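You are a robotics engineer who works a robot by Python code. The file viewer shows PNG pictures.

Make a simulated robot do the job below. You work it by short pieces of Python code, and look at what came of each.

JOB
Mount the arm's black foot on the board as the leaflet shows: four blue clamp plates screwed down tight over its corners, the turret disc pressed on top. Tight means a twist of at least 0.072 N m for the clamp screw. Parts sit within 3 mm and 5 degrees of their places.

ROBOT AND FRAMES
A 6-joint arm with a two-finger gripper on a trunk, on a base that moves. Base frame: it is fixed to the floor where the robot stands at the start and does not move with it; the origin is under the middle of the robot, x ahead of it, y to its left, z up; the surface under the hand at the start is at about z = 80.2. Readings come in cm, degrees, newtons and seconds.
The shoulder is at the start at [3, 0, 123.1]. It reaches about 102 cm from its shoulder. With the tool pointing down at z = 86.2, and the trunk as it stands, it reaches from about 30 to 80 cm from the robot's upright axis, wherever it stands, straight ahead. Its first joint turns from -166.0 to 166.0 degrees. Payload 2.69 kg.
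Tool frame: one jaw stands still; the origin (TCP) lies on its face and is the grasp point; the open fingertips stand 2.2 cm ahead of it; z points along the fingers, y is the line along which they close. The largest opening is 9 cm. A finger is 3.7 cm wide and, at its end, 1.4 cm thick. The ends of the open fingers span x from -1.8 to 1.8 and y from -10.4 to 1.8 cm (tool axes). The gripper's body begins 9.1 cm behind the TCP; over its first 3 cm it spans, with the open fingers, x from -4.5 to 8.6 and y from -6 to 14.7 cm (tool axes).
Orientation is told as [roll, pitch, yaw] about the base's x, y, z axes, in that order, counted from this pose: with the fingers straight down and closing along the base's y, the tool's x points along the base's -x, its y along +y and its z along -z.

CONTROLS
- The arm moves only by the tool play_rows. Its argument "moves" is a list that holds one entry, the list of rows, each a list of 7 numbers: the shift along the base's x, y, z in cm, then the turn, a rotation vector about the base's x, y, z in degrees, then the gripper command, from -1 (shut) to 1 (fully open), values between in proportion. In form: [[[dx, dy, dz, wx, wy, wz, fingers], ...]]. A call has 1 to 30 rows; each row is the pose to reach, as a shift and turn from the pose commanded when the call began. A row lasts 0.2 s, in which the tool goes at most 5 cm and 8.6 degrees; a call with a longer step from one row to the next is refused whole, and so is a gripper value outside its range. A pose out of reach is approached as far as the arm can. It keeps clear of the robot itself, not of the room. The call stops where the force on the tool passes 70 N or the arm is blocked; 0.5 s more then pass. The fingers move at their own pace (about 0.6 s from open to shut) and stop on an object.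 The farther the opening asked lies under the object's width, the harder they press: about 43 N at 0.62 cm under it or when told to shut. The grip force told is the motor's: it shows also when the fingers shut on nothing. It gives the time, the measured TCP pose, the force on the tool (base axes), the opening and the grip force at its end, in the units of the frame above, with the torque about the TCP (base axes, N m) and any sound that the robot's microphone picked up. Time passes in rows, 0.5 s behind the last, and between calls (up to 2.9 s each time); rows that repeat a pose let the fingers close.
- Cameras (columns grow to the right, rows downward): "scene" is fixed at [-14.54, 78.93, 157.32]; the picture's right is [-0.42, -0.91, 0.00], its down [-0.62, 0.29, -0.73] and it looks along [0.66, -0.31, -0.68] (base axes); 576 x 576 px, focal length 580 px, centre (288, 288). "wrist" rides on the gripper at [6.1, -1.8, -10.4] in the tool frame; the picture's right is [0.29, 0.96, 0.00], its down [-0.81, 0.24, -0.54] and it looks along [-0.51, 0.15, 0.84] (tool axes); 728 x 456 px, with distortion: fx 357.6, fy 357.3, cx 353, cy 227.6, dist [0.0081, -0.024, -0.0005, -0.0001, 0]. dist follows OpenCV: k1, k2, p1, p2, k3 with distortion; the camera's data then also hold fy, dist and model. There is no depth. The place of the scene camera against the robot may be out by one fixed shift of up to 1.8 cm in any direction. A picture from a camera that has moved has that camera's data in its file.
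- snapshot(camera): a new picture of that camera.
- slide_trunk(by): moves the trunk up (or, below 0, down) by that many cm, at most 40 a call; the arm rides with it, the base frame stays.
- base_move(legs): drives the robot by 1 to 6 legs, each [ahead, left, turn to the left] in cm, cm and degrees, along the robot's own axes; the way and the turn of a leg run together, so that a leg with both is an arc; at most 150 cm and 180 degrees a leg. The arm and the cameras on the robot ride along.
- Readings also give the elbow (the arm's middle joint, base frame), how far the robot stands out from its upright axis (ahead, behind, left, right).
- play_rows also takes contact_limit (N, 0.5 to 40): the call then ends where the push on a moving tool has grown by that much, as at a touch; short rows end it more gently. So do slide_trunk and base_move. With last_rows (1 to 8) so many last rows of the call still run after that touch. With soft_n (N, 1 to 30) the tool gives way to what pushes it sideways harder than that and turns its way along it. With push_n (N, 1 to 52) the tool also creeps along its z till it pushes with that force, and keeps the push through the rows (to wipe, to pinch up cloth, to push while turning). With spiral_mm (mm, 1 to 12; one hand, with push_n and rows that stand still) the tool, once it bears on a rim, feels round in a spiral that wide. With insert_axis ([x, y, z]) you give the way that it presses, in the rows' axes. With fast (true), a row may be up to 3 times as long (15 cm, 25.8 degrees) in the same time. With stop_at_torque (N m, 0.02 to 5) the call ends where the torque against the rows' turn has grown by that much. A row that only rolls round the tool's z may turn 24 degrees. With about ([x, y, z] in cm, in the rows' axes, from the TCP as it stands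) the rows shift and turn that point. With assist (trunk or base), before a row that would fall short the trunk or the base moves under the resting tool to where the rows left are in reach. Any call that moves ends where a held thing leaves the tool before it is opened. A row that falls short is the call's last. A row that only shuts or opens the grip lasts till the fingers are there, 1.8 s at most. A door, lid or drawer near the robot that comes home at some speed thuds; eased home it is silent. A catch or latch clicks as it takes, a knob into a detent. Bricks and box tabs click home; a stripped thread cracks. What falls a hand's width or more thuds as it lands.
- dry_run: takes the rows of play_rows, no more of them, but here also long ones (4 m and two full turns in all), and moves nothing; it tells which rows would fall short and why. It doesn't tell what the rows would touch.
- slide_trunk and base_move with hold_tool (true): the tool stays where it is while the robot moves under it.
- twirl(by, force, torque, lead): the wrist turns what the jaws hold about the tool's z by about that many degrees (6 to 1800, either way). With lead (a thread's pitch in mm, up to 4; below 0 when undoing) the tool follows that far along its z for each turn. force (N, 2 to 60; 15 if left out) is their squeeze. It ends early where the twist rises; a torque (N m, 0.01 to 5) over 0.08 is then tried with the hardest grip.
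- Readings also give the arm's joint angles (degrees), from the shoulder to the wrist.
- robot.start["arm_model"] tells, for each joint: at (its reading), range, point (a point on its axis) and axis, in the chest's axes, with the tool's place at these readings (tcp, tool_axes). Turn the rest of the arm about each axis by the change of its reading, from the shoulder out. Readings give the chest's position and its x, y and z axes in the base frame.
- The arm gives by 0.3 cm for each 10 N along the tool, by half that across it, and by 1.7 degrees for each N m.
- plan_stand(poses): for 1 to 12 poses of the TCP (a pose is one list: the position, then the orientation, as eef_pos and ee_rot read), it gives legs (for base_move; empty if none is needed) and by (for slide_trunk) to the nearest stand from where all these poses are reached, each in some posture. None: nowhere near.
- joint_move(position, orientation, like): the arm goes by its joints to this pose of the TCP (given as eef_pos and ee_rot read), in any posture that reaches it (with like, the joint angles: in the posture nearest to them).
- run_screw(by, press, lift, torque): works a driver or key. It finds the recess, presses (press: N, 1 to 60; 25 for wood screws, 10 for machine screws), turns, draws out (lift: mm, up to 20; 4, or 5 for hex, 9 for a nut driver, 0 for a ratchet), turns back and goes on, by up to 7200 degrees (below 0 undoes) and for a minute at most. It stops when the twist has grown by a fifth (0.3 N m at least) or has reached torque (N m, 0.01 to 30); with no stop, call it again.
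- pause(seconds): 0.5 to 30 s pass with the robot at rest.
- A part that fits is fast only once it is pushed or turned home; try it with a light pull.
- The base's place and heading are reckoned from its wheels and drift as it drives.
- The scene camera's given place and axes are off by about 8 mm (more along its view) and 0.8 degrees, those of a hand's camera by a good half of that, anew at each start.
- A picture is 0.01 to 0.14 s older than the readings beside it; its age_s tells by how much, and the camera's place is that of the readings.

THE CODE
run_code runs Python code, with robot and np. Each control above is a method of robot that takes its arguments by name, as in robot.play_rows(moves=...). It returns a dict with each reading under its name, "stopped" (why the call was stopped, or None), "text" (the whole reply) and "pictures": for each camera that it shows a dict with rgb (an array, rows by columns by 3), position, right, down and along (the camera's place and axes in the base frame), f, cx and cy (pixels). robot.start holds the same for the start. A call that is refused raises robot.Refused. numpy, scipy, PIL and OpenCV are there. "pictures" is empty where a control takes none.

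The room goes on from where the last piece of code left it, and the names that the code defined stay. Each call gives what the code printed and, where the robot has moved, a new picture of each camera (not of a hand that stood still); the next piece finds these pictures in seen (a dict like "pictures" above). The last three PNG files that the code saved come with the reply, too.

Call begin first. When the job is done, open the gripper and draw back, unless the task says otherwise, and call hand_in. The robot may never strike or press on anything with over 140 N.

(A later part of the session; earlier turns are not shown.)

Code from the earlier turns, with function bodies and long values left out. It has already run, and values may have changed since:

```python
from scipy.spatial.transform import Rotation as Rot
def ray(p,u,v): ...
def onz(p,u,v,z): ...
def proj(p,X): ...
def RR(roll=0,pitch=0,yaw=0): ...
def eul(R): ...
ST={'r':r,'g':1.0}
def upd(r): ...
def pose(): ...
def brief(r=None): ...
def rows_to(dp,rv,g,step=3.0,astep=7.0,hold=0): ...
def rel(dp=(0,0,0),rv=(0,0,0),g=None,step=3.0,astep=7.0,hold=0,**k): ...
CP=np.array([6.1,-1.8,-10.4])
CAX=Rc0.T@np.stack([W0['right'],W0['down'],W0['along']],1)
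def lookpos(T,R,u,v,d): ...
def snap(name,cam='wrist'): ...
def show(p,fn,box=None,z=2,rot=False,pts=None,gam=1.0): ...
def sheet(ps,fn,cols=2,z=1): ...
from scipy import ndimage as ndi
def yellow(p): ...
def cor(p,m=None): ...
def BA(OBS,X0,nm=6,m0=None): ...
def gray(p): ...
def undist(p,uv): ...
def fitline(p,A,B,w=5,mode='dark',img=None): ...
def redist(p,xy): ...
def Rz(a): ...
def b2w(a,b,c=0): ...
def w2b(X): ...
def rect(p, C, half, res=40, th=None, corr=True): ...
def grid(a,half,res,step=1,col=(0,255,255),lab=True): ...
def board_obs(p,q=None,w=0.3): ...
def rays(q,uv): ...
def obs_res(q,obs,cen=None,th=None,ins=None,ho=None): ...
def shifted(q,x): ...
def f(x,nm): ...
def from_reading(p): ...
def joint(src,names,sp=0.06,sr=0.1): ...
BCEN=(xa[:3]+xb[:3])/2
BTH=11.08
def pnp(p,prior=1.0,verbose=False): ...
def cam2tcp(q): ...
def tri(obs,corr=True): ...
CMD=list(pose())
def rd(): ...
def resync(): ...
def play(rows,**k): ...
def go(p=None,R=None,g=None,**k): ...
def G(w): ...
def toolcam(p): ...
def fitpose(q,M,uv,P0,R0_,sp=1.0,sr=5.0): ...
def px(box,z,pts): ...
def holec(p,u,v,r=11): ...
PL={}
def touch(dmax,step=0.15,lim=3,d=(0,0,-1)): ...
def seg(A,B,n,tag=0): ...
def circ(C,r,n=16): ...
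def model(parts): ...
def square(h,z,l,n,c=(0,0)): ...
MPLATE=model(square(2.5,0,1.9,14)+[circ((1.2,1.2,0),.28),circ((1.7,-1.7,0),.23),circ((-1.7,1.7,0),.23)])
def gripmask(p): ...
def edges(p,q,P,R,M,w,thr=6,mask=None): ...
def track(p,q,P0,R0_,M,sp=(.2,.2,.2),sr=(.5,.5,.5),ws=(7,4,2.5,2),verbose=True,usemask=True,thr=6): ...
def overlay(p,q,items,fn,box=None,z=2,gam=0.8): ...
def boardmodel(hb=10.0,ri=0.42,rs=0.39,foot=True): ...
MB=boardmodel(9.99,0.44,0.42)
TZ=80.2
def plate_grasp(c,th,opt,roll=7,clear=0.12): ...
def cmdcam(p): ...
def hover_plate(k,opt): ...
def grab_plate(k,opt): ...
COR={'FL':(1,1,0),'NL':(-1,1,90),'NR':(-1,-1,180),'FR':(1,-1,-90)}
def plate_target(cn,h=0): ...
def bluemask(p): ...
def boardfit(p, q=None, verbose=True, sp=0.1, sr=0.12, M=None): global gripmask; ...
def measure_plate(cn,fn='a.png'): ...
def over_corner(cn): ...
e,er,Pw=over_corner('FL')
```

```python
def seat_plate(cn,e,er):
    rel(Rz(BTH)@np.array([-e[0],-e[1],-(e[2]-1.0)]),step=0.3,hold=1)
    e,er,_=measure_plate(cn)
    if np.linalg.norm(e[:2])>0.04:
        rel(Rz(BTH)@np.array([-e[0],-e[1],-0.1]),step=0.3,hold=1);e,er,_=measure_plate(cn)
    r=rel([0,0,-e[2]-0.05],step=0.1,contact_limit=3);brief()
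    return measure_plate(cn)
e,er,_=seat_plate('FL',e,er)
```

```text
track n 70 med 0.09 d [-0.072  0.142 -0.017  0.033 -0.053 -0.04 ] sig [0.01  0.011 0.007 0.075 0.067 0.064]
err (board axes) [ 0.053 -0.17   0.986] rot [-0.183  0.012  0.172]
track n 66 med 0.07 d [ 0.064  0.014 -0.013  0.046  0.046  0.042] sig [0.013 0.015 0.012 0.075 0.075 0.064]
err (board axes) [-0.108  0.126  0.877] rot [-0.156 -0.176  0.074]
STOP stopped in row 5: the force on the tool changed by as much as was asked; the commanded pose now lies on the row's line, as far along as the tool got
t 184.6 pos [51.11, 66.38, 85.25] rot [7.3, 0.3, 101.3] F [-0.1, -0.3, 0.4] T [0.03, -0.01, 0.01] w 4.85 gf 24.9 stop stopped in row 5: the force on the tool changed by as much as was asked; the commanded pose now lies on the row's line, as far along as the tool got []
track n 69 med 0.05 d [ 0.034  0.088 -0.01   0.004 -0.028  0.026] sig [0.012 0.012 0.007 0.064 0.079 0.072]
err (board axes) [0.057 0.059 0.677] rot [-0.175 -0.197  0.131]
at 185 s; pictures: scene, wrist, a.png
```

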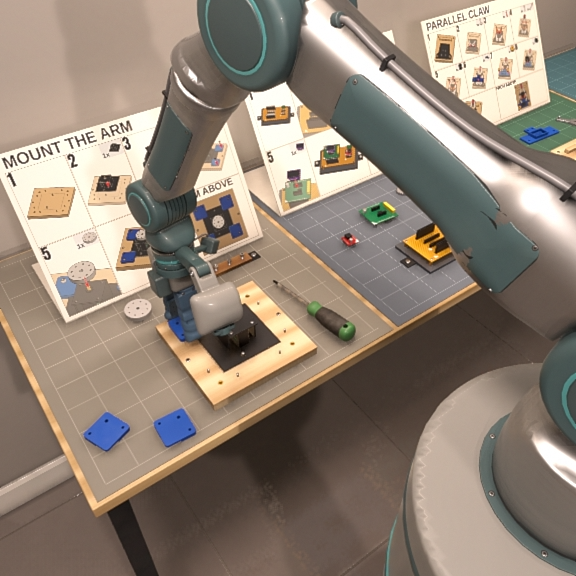

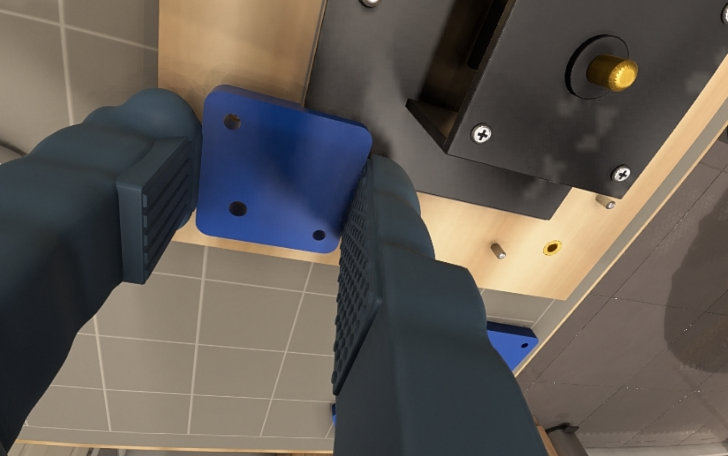

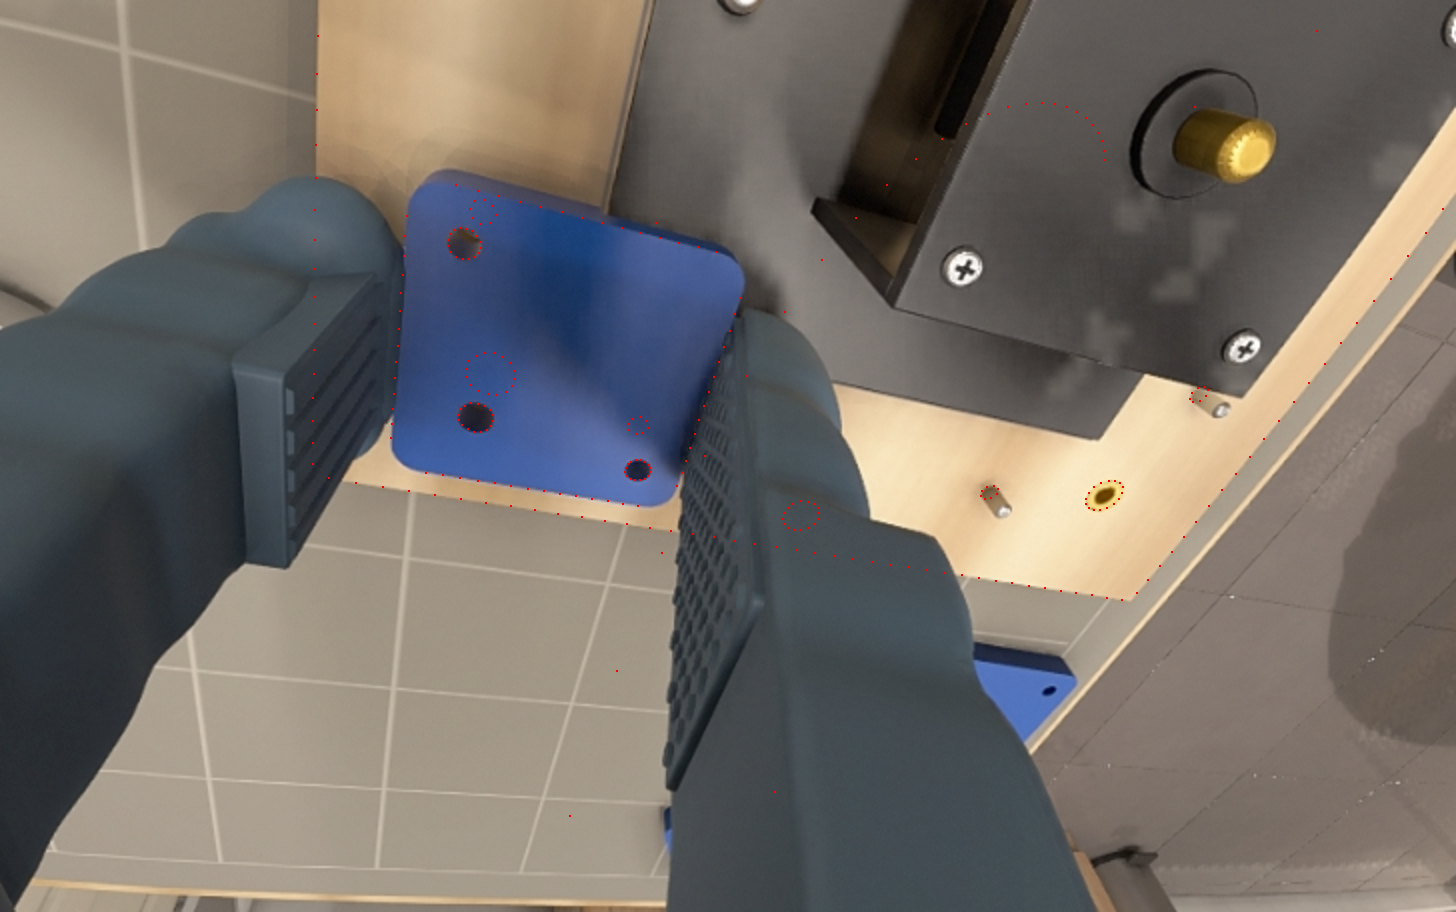

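```python
r=play([[0,0,0,0,0,0,ST['g']]]*5,push_n=6,spiral_mm=2,insert_axis=[0,0,-1]);print(r['text'])
e,er,_=measure_plate('FL')
```

```text
time_s: 191.1
eef_pos: [51.03, 66.3, 84.47]
ee_rot: [7.4, 0.2, 100.7]
wrist_force: [-1.8, 0.7, 1.4]
mean force: [-0.33, -0.79, 4.9]
ft_torque: [-0.02, -0.04, 0.13]
grip_width: 4.85
grip_force: 25.9
joint angles: [-11.7, 62.4, 0.0, 86.3, 2.3, 38.3, -80.1]
elbow: [32.78, 58.21, 138.25]
joints allow a turn about the tool's z of: [250.0, -90.0]
the tool went since the first touch: [0.04, -0.06, 0.0]
trunk travel left (down, up): [-30.0, 24.0]
robot x, y, heading: [-5.07, 42.94, 10.9]
stands out: [68.2, 27.0, 27.0, 27.0]
chest position: [-4.78, 43.12, 123.11]
chest axes: [[0.9819, 0.1894, -0.0035], [-0.1894, 0.9819, -0.0009], [0.0033, 0.0015, 1.0]]
stopped in row 5: it sank and bears again, or is held from two sides; the commanded pose is now the measured one
track n 68 med 0.07 d [-0.086  0.046 -0.05  -0.069  0.012 -0.061] sig [0.012 0.012 0.008 0.07  0.075 0.071]
err (board axes) [ 0.038 -0.023  0.007] rot [-0.048  0.085 -0.275]
at 191 s; pictures: scene, wrist, a.png
```

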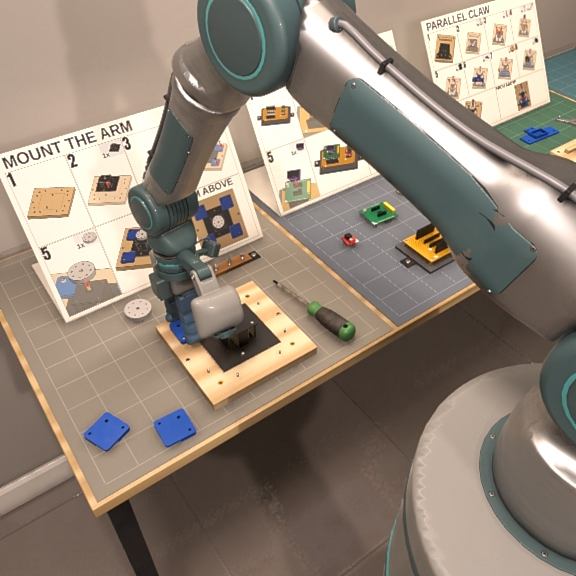

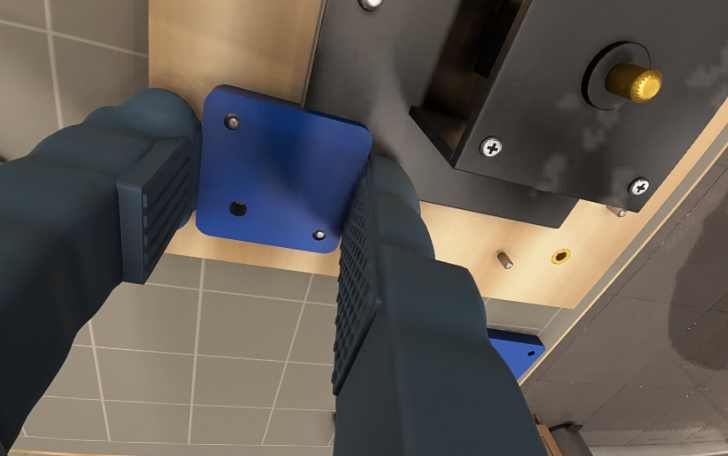

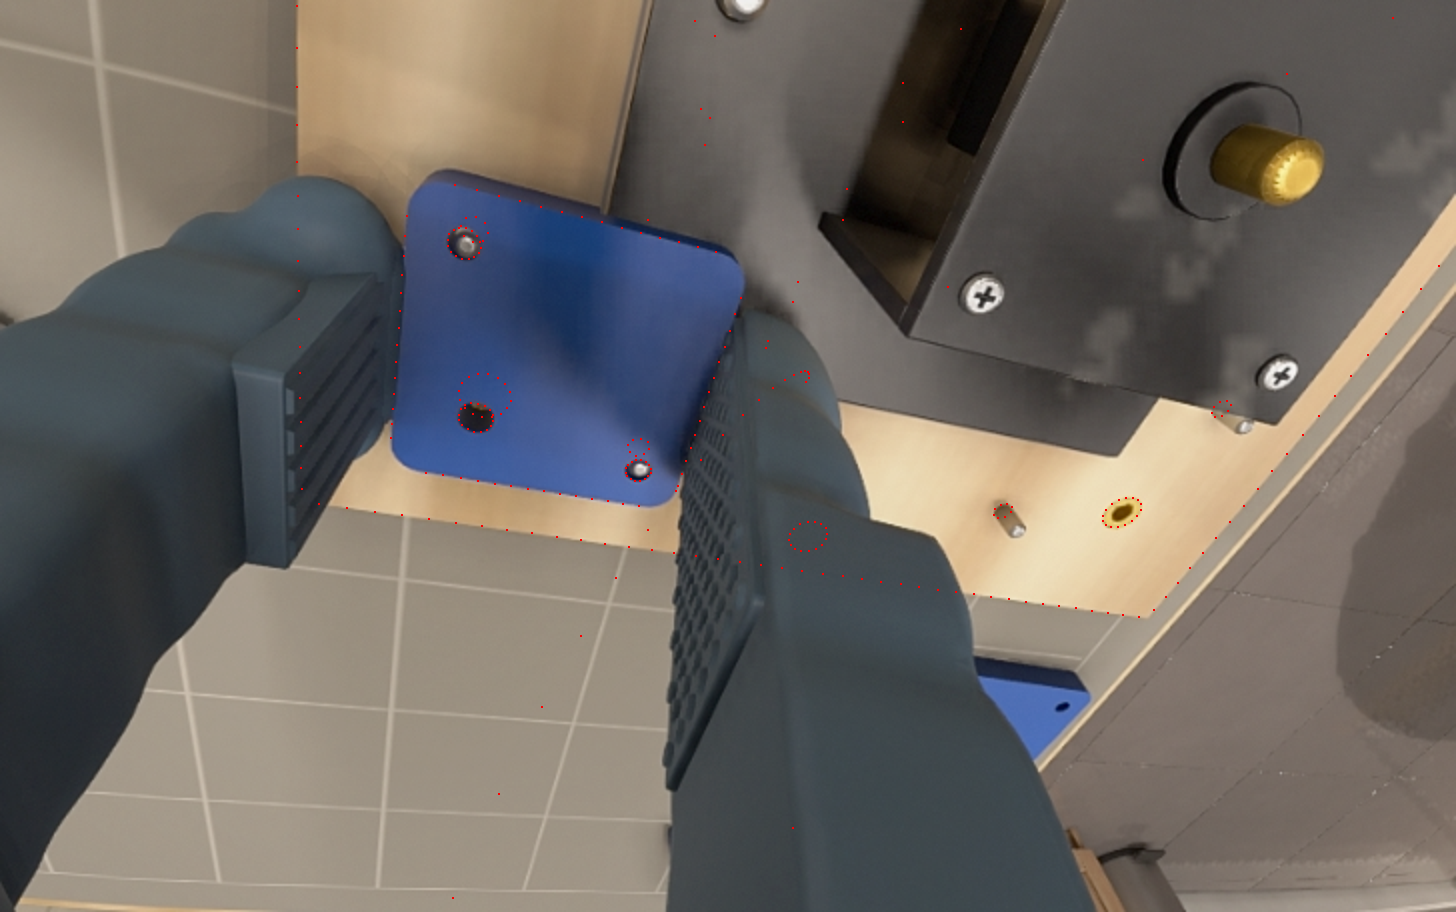

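```python
def release_plate():
    rel(g=G(5.9),hold=2)
    y=CMD[1][:,1].copy();y[2]=0
    rel(y*0.25+[0,0,0.1]);rel([0,0,1.5],step=0.5);brief()
    p0=CMD[0].copy();p0[2]=92;go(p0,step=2.5)
release_plate()
P,R=plate_grasp(*PL['B'],'a');go([P[0],P[1],92],R)
hover_plate('B','a');grab_plate('B','a')
```

```text
t 193.8 pos [50.82, 66.4, 86.09] rot [7.4, 0.2, 100.7] F [-0.2, 0.6, 0.0] T [0.0, 0.01, -0.01] w 5.95 gf 0.1 stop None []
track n 104 med 0.06 d [-0.138  0.101 -0.087 -0.013 -0.01   0.296] sig [0.003 0.006 0.012 0.092 0.096 0.085]
(array([39.839, 83.765, 80.913]), np.float64(-56.767653106146646))
t 203.6 pos [38.58, 85.68, 82.76] rot [6.9, -0.1, 33.4] F [0.3, -0.4, 0.3] T [0.01, 0.02, 0.01] w 6.33 gf 0.1 stop None []
t 204.6 pos [38.62, 85.7, 82.77] rot [6.9, 0.0, 33.4] F [0.3, 0.9, -0.2] T [-0.03, 0.01, 0.0] w 5.36 gf 0.2 stop None [('mean force', [0.04, -0.08, -0.04])]
t 205.6 pos [38.61, 85.71, 82.89] rot [6.5, 0.0, 33.2] F [0.8, -1.1, 3.8] T [-0.17, -0.11, -0.01] w 4.84 gf 0.5 stop None [('mean force', [0.08, -0.44, 2.61])]
t 206.6 pos [38.77, 85.78, 83.29] rot [5.9, -0.2, 33.2] F [0.2, -1.0, 11.1] T [-0.46, -0.27, -0.01] w 4.39 gf 3.3 stop None [('mean force', [0.21, -0.69, 8.3])]
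STOP stopped in row 4: the held thing left the tool; the commanded pose is now the measured one
t 207.7 pos [38.51, 85.8, 83.56] rot [6.6, 0.1, 33.2] F [-0.3, 0.3, -0.2] T [-0.02, -0.04, 0.02] w 4.36 gf 0.0 stop stopped in row 4: the held thing left the tool; the commanded pose is now the measured one []
track n 30 med 0.53 d [  0.03   -0.392   0.641   6.328 -11.373   1.506] sig [0.011 0.017 0.037 0.648 0.739 0.307]
in hand [ 0.392 -2.448  0.839] [  6.152 -11.831 -55.892]
at 208 s; pictures: scene, wrist, a.png, b.png
```

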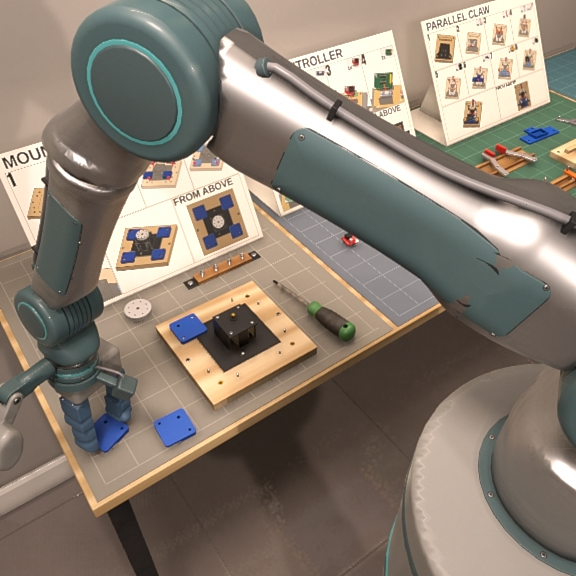

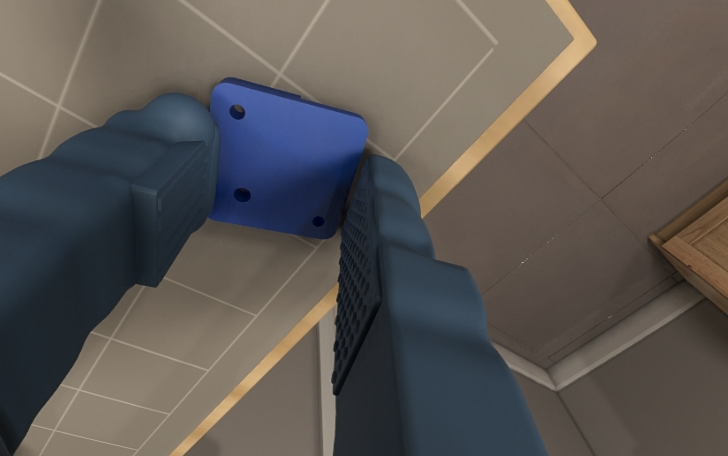

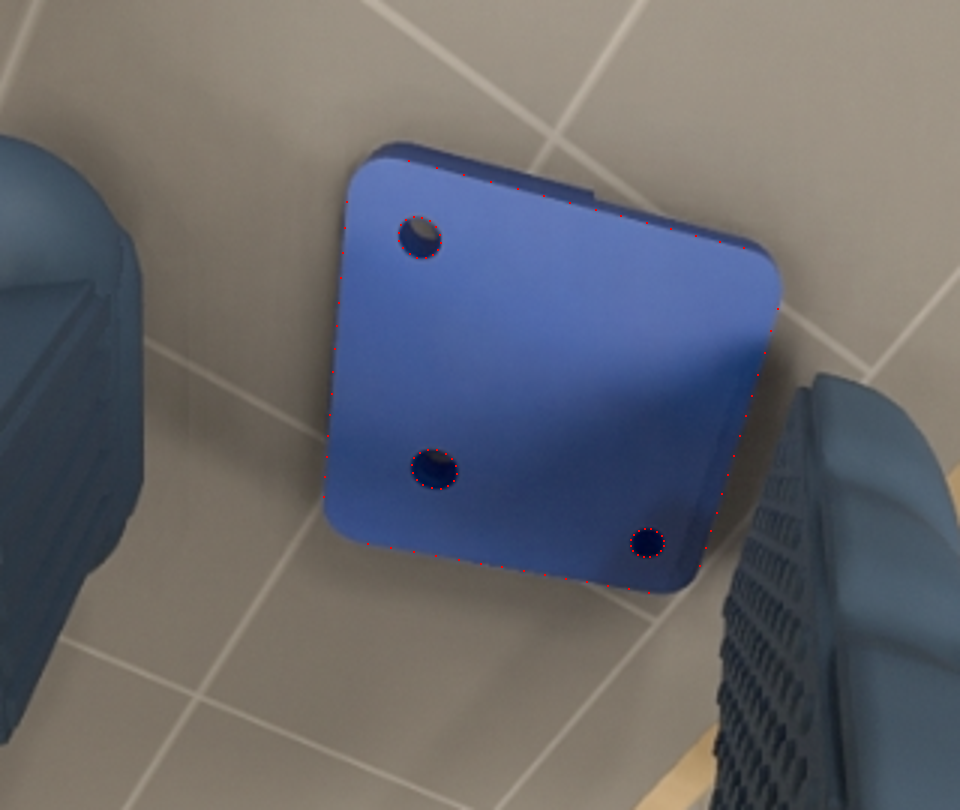

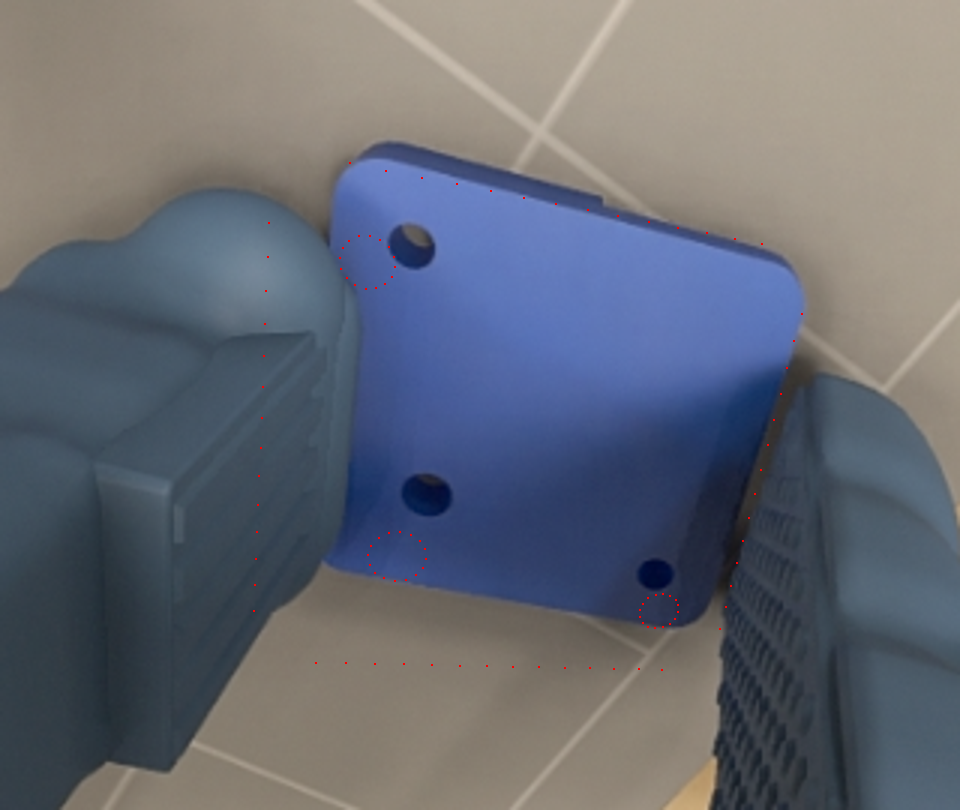

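```python
def grab_plate(k,opt):
    P,R=plate_grasp(*PL[k],opt,roll=6.5,clear=0.15)
    go(P+[0,0,1.0],R,g=G(5.9),step=1,hold=1)
    r=go(P-[0,0,0.5],R,step=0.15,contact_limit=2.5);brief()
    if not r['stopped'] or rd()[0][2]>P[2]+0.15: print('odd touch');return False
    y=R[:,1].copy();y[2]=0
    rel(-y*0.2,g=G(5.4),hold=2);brief()
    r=rel(g=G(4.85),hold=2);brief()
    if r['wrist_force'][2]>6: print('riding up');return False
    r=rel(g=G(4.4),hold=2);brief()
    if r['grip_force']<15: print('no grip');return False
    Pg,Rg=rd()
    rel([0,0,1.5],step=0.5,hold=1);brief()
    p=snap('held');T=toolcam(p)
    Pr,Rr=track(p,T,np.array([0,-2.41,1.42]),R.T@Rz(PL[k][1]),MPLATE,sp=(.3,.3,.3),sr=(5,5,3),ws=(12,7,4,2.5,2))
    overlay(p,T,[(Pr,Rr,MPLATE)],'b.png',(100,30,420,300),3)
    ST['rel']=(Pr,Rr);print('in hand',Pr,Rot.from_matrix(rd()[1]@Rr).as_euler('xyz',degrees=True))
    return True
rel([0,0,1],g=G(6.3),hold=1)
hover_plate('B','a');grab_plate('B','a')
```

```text
track n 104 med 0.08 d [-0.12  -0.018 -0.07  -0.014 -0.003 -0.074] sig [0.003 0.006 0.012 0.092 0.096 0.085]
(array([39.758, 83.855, 80.93 ]), np.float64(-56.841429485737265))
STOP stopped in row 11: the force on the tool changed by as much as was asked; the commanded pose now lies on the row's line, as far along as the tool got
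t 214.4 pos [38.5, 85.82, 82.61] rot [6.7, -0.1, 33.1] F [0.2, -0.1, -1.0] T [-0.03, -0.02, 0.02] w 5.84 gf 0.1 stop stopped in row 11: the force on the tool changed by as much as was asked; the commanded pose now lies on the row's line, as far along as the tool got []
t 215.1 pos [38.53, 85.77, 82.51] rot [6.5, 0.0, 33.1] F [-0.1, -0.4, 1.3] T [-0.1, -0.02, 0.01] w 5.35 gf 0.2 stop None [('mean force', [0.24, -0.09, 1.28])]
t 216.1 pos [38.56, 85.76, 82.5] rot [6.4, 0.1, 33.1] F [-0.4, -1.0, 2.0] T [-0.07, -0.02, 0.0] w 4.98 gf 3.4 stop None [('mean force', [-0.31, -0.65, 1.65])]
t 217.3 pos [38.51, 85.82, 82.51] rot [6.4, -0.1, 33.1] F [-1.2, 0.5, 2.0] T [-0.11, 0.02, -0.06] w 4.88 gf 26.4 stop None [('mean force', [-0.4, -0.14, 1.88])]
t 218.3 pos [38.52, 85.76, 84.14] rot [6.5, -0.3, 33.2] F [0.0, -0.6, 0.4] T [0.04, -0.01, -0.01] w 4.88 gf 26.4 stop None []
track n 79 med 0.10 d [ 0.008  0.017  0.035  0.028  0.026 -0.09 ] sig [0.004 0.011 0.025 0.294 0.311 0.132]
in hand [-0.017 -2.414  1.384] [  0.328   0.027 -56.89 ]
at 218 s; pictures: scene, wrist, a.png, b.png
```

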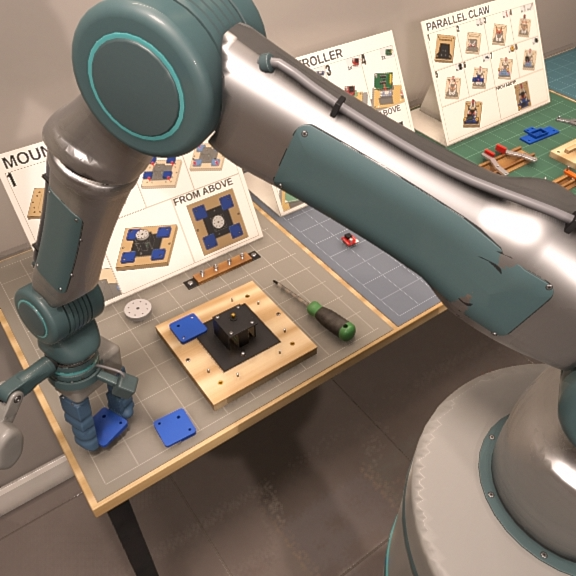

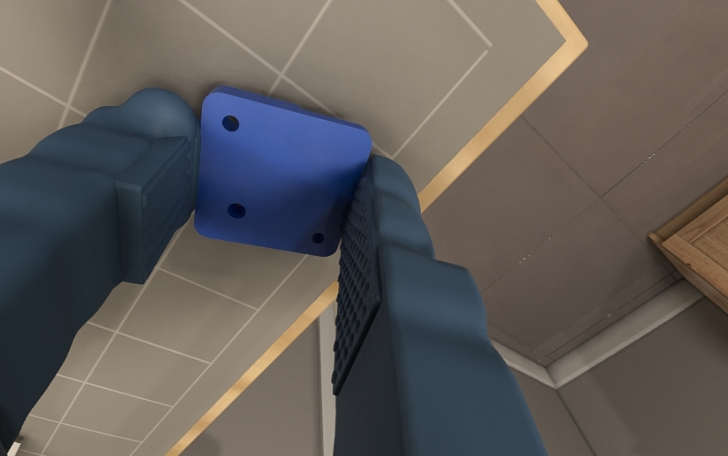

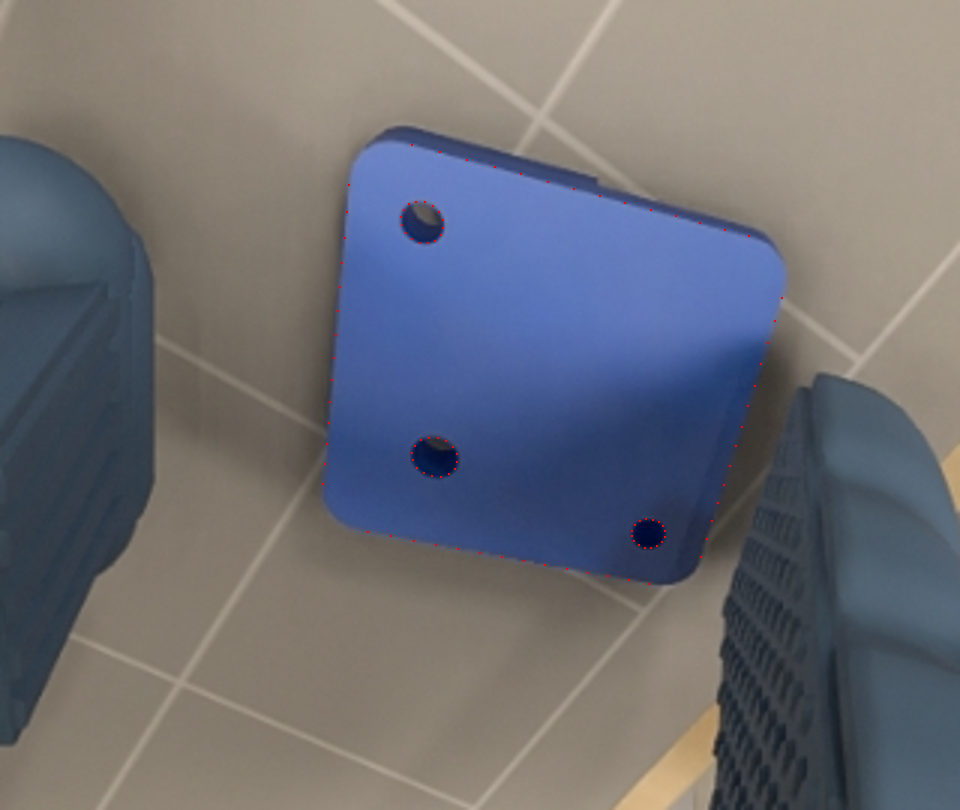

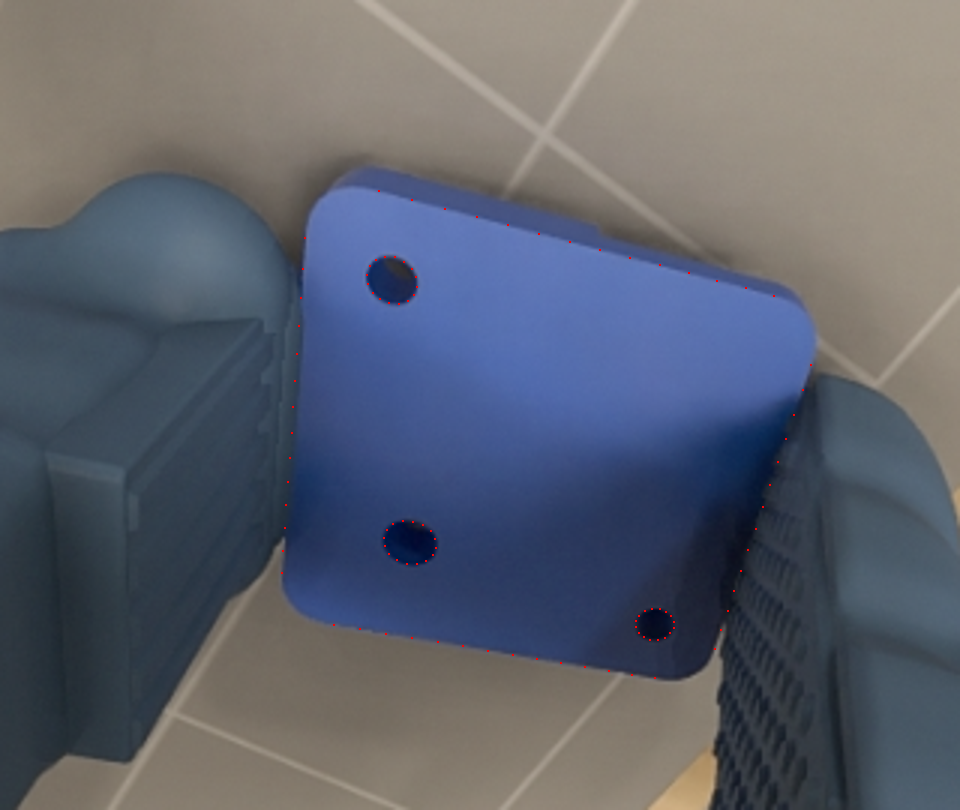

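```python
e,er,Pw=over_corner('FR')
```

```text
t 225.5 pos [55.14, 57.38, 85.76] rot [6.7, 0.2, 11.2] F [0.1, 0.7, 0.0] T [0.02, 0.0, 0.0] w 4.88 gf 25.7 stop None []
track n 68 med 0.10 d [ 0.089  0.11   0.051  0.007 -0.006 -0.056] sig [0.011 0.009 0.01  0.073 0.047 0.049]
err (board axes) [-0.068 -0.176  1.262] rot [0.14  0.275 0.088]
at 226 s; pictures: scene, wrist, a.png
```

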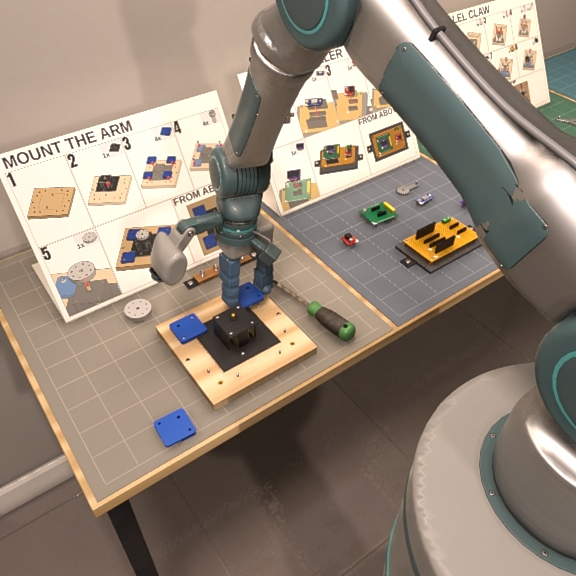

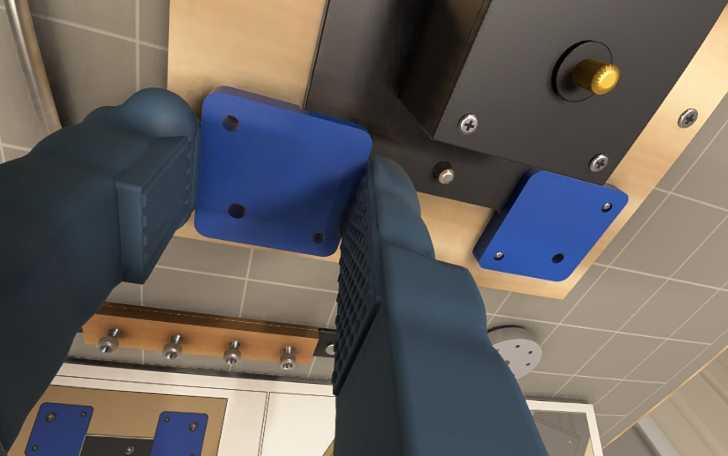

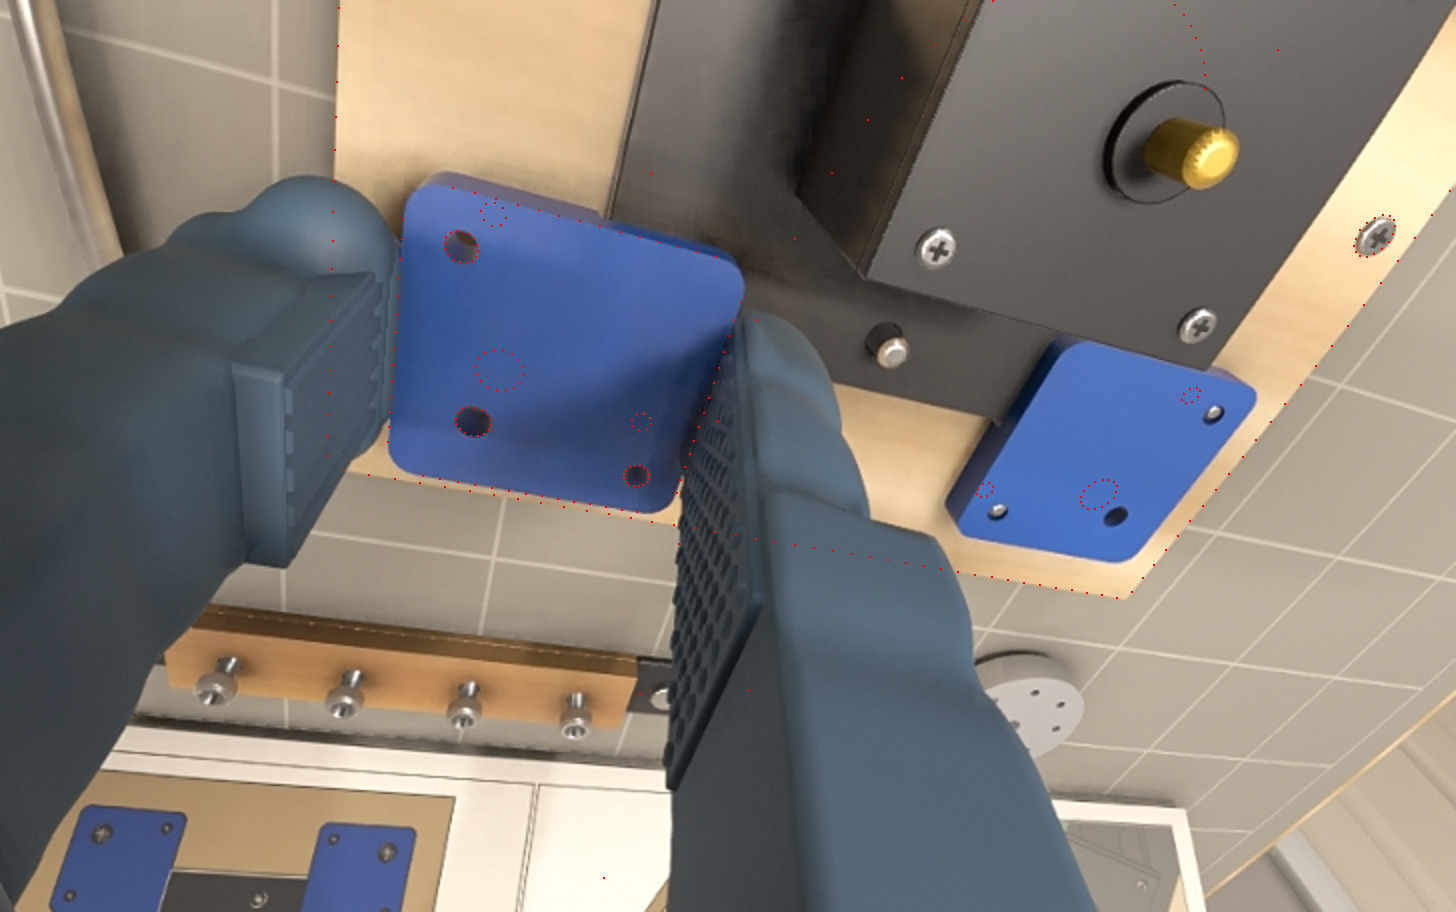

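```python
def seat_plate(cn,e,er):
    for i in range(3):
        if i and np.linalg.norm(e[:2])<0.06:break
        k=1.0 if i==0 else 0.7
        rel(Rz(BTH)@np.array([-k*e[0],-k*e[1],-(e[2]-1.0)]),step=0.3,hold=1)
        e,er,_=measure_plate(cn)
    r=rel([0,0,-e[2]-0.05],step=0.1,contact_limit=3);brief()
    e,er,_=measure_plate(cn)
    if e[2]>0.15 and np.linalg.norm(e[:2])<0.2:
        r=play([[0,0,0,0,0,0,ST['g']]]*5,push_n=6,spiral_mm=2,insert_axis=[0,0,-1]);brief()
        e,er,_=measure_plate(cn)
    return e,er
e,er=seat_plate('FR',e,er)
```

```text
track n 72 med 0.16 d [0.094 0.063 0.019 0.196 0.207 0.133] sig [0.01  0.01  0.01  0.07  0.045 0.05 ]
err (board axes) [-0.012  0.066  1.064] rot [-0.119  0.03  -0.051]
track n 72 med 0.15 d [ 0.094  0.091 -0.035  0.033  0.064  0.049] sig [0.008 0.007 0.005 0.044 0.045 0.033]
err (board axes) [-0.022 -0.021  0.986] rot [0.01  0.125 0.013]
STOP stopped in row 11: the force on the tool changed by as much as was asked; the commanded pose now lies on the row's line, as far along as the tool got
t 229.8 pos [55.07, 57.55, 84.51] rot [6.7, 0.2, 11.2] F [0.8, 0.5, 1.1] T [0.03, 0.02, -0.01] w 4.88 gf 26.0 stop stopped in row 11: the force on the tool changed by as much as was asked; the commanded pose now lies on the row's line, as far along as the tool got []
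track n 65 med 0.09 d [ 0.039  0.122 -0.011  0.029  0.035 -0.084] sig [0.011 0.011 0.005 0.07  0.071 0.067]
err (board axes) [ 0.    -0.048  0.103] rot [-0.08   0.166  0.088]
at 230 s; pictures: scene, wrist, a.png
```

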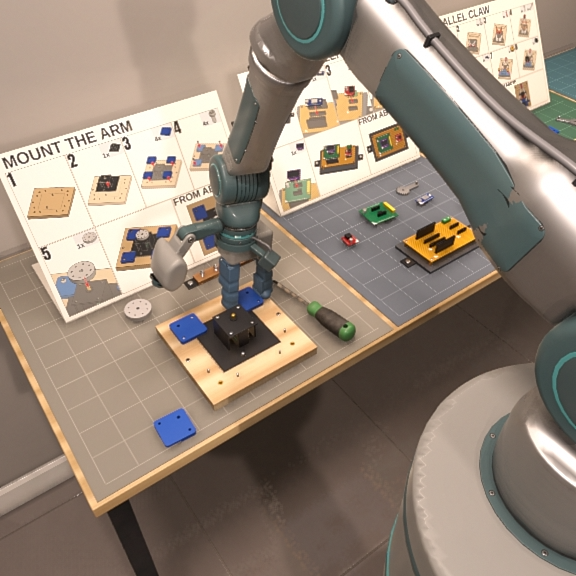

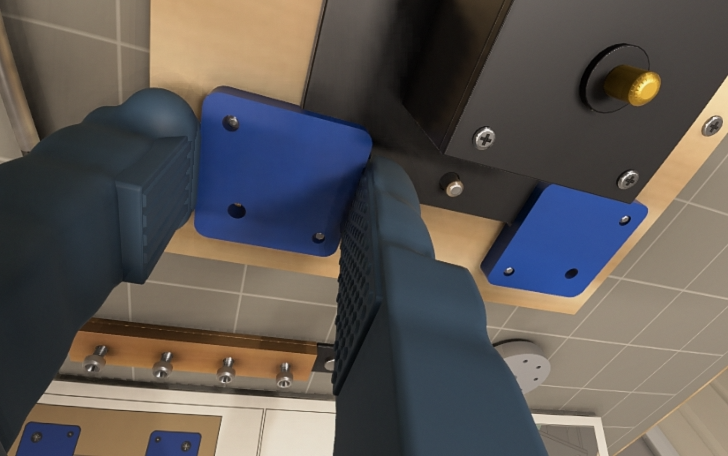

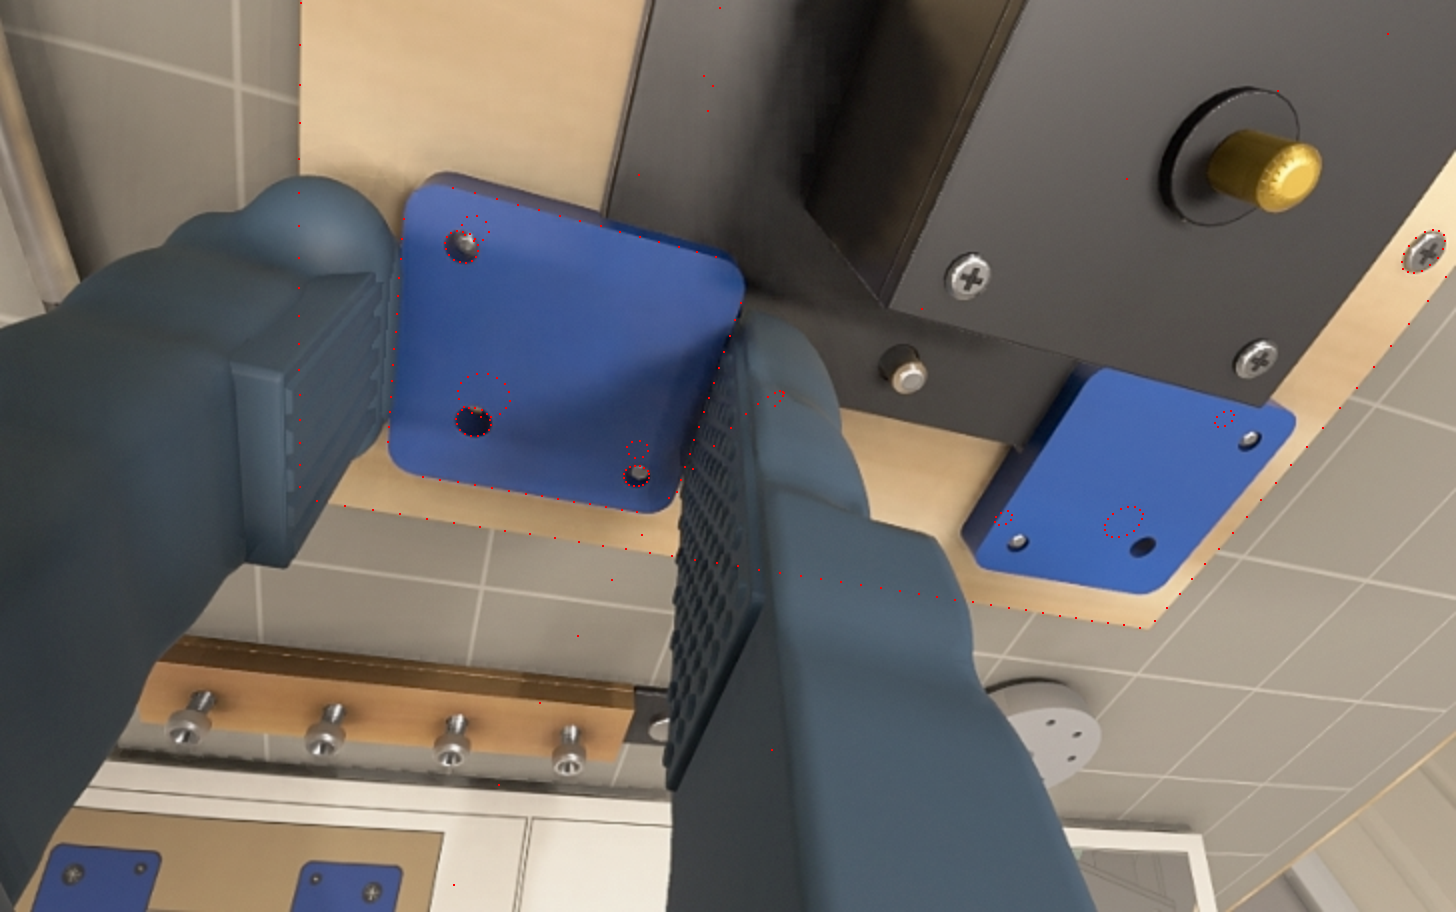

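```python
release_plate()
P,R=plate_grasp(*PL['C'],'b');go([P[0],P[1],92],R)
hover_plate('C','b');grab_plate('C','b')
```

```text
t 232.5 pos [55.04, 57.72, 86.02] rot [6.7, 0.2, 11.2] F [0.1, -0.5, -0.4] T [-0.02, 0.01, 0.02] w 5.9 gf 0.1 stop None []
track n 104 med 0.10 d [-0.103  0.036 -0.039 -0.009 -0.009 -0.111] sig [0.005 0.003 0.012 0.096 0.091 0.083]
(array([36.309, 74.236, 80.961]), np.float64(-81.96295771193772))
STOP stopped in row 11: the force on the tool changed by as much as was asked; the commanded pose now lies on the row's line, as far along as the tool got
t 242.7 pos [33.83, 74.01, 82.56] rot [6.3, -0.2, 97.9] F [0.3, 0.7, 0.6] T [-0.02, -0.07, 0.03] w 5.89 gf 0.0 stop stopped in row 11: the force on the tool changed by as much as was asked; the commanded pose now lies on the row's line, as far along as the tool got []
t 243.4 pos [33.86, 74.07, 82.56] rot [6.3, -0.2, 97.9] F [-1.2, 0.5, 1.7] T [0.02, -0.06, -0.01] w 5.33 gf 0.1 stop None [('mean force', [-1.54, 0.72, 1.64])]
t 244.4 pos [34.09, 74.03, 82.63] rot [6.3, -0.1, 97.9] F [-1.1, 0.1, 1.3] T [0.01, -0.09, 0.01] w 4.94 gf 4.9 stop None [('mean force', [-1.03, 0.27, 1.48])]
t 245.4 pos [34.04, 73.96, 82.57] rot [6.2, -0.1, 98.0] F [-1.1, 1.3, 1.1] T [0.07, -0.02, 0.08] w 4.89 gf 31.0 stop None [('mean force', [-0.16, 0.13, 1.17])]
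t 246.4 pos [33.96, 74.07, 83.93] rot [6.3, 0.0, 97.9] F [0.2, 0.1, 0.5] T [-0.01, 0.0, 0.02] w 4.89 gf 32.0 stop None []
track n 85 med 0.07 d [-0.011  0.007  0.044 -0.339 -0.228  0.128] sig [0.008 0.003 0.018 0.316 0.205 0.118]
in hand [-0.011 -2.412  1.375] [ -0.139  -0.228 -81.972]
at 246 s; pictures: scene, wrist, a.png, b.png
```

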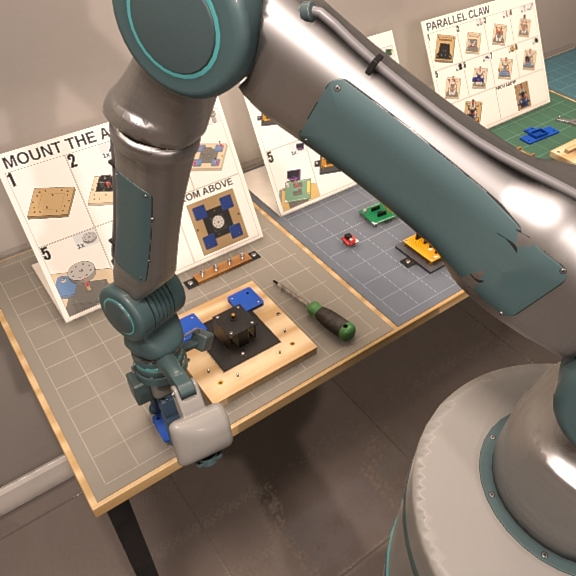

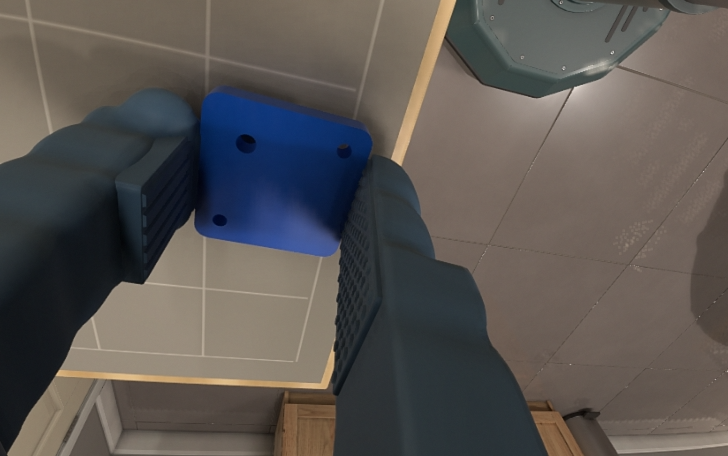

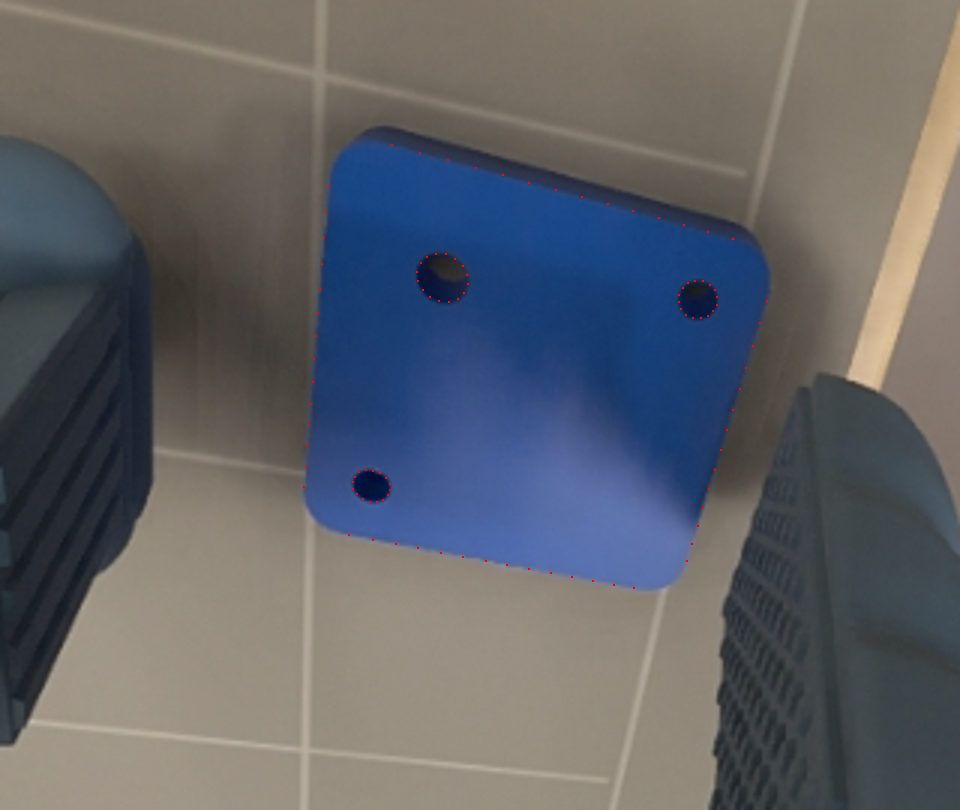

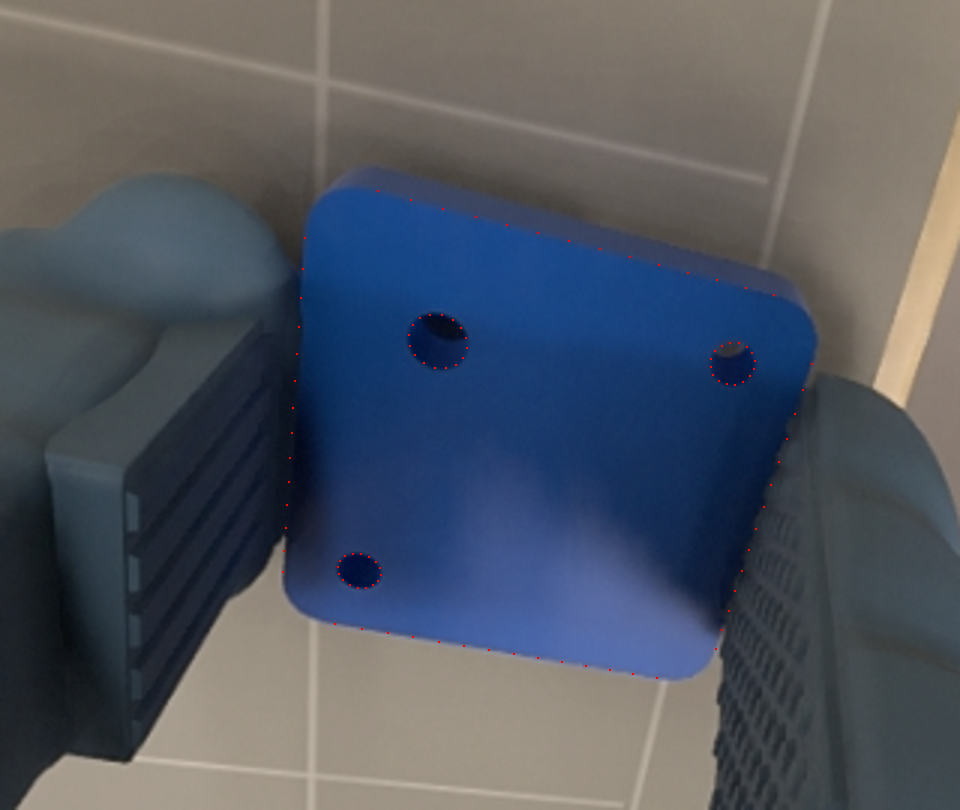

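```python
p0=CMD[0].copy();p0[2]=92;go(p0,step=2.5)
go([40,70,92],RR(6.4,0,10),astep=6)
e,er,Pw=over_corner('NL')
```

```text
t 258.0 pos [44.07, 64.9, 85.68] rot [6.1, -0.4, -79.2] F [-0.1, 0.2, 0.7] T [0.01, -0.01, 0.05] w 4.89 gf 31.3 stop None []
track n 149 med 0.07 d [-0.074  0.068  0.002  0.082  0.008  0.021] sig [0.004 0.003 0.004 0.037 0.04  0.02 ]
err (board axes) [ 0.079 -0.043  1.305] rot [-0.209 -0.104 -0.196]
at 258 s; pictures: scene, wrist, a.png
```

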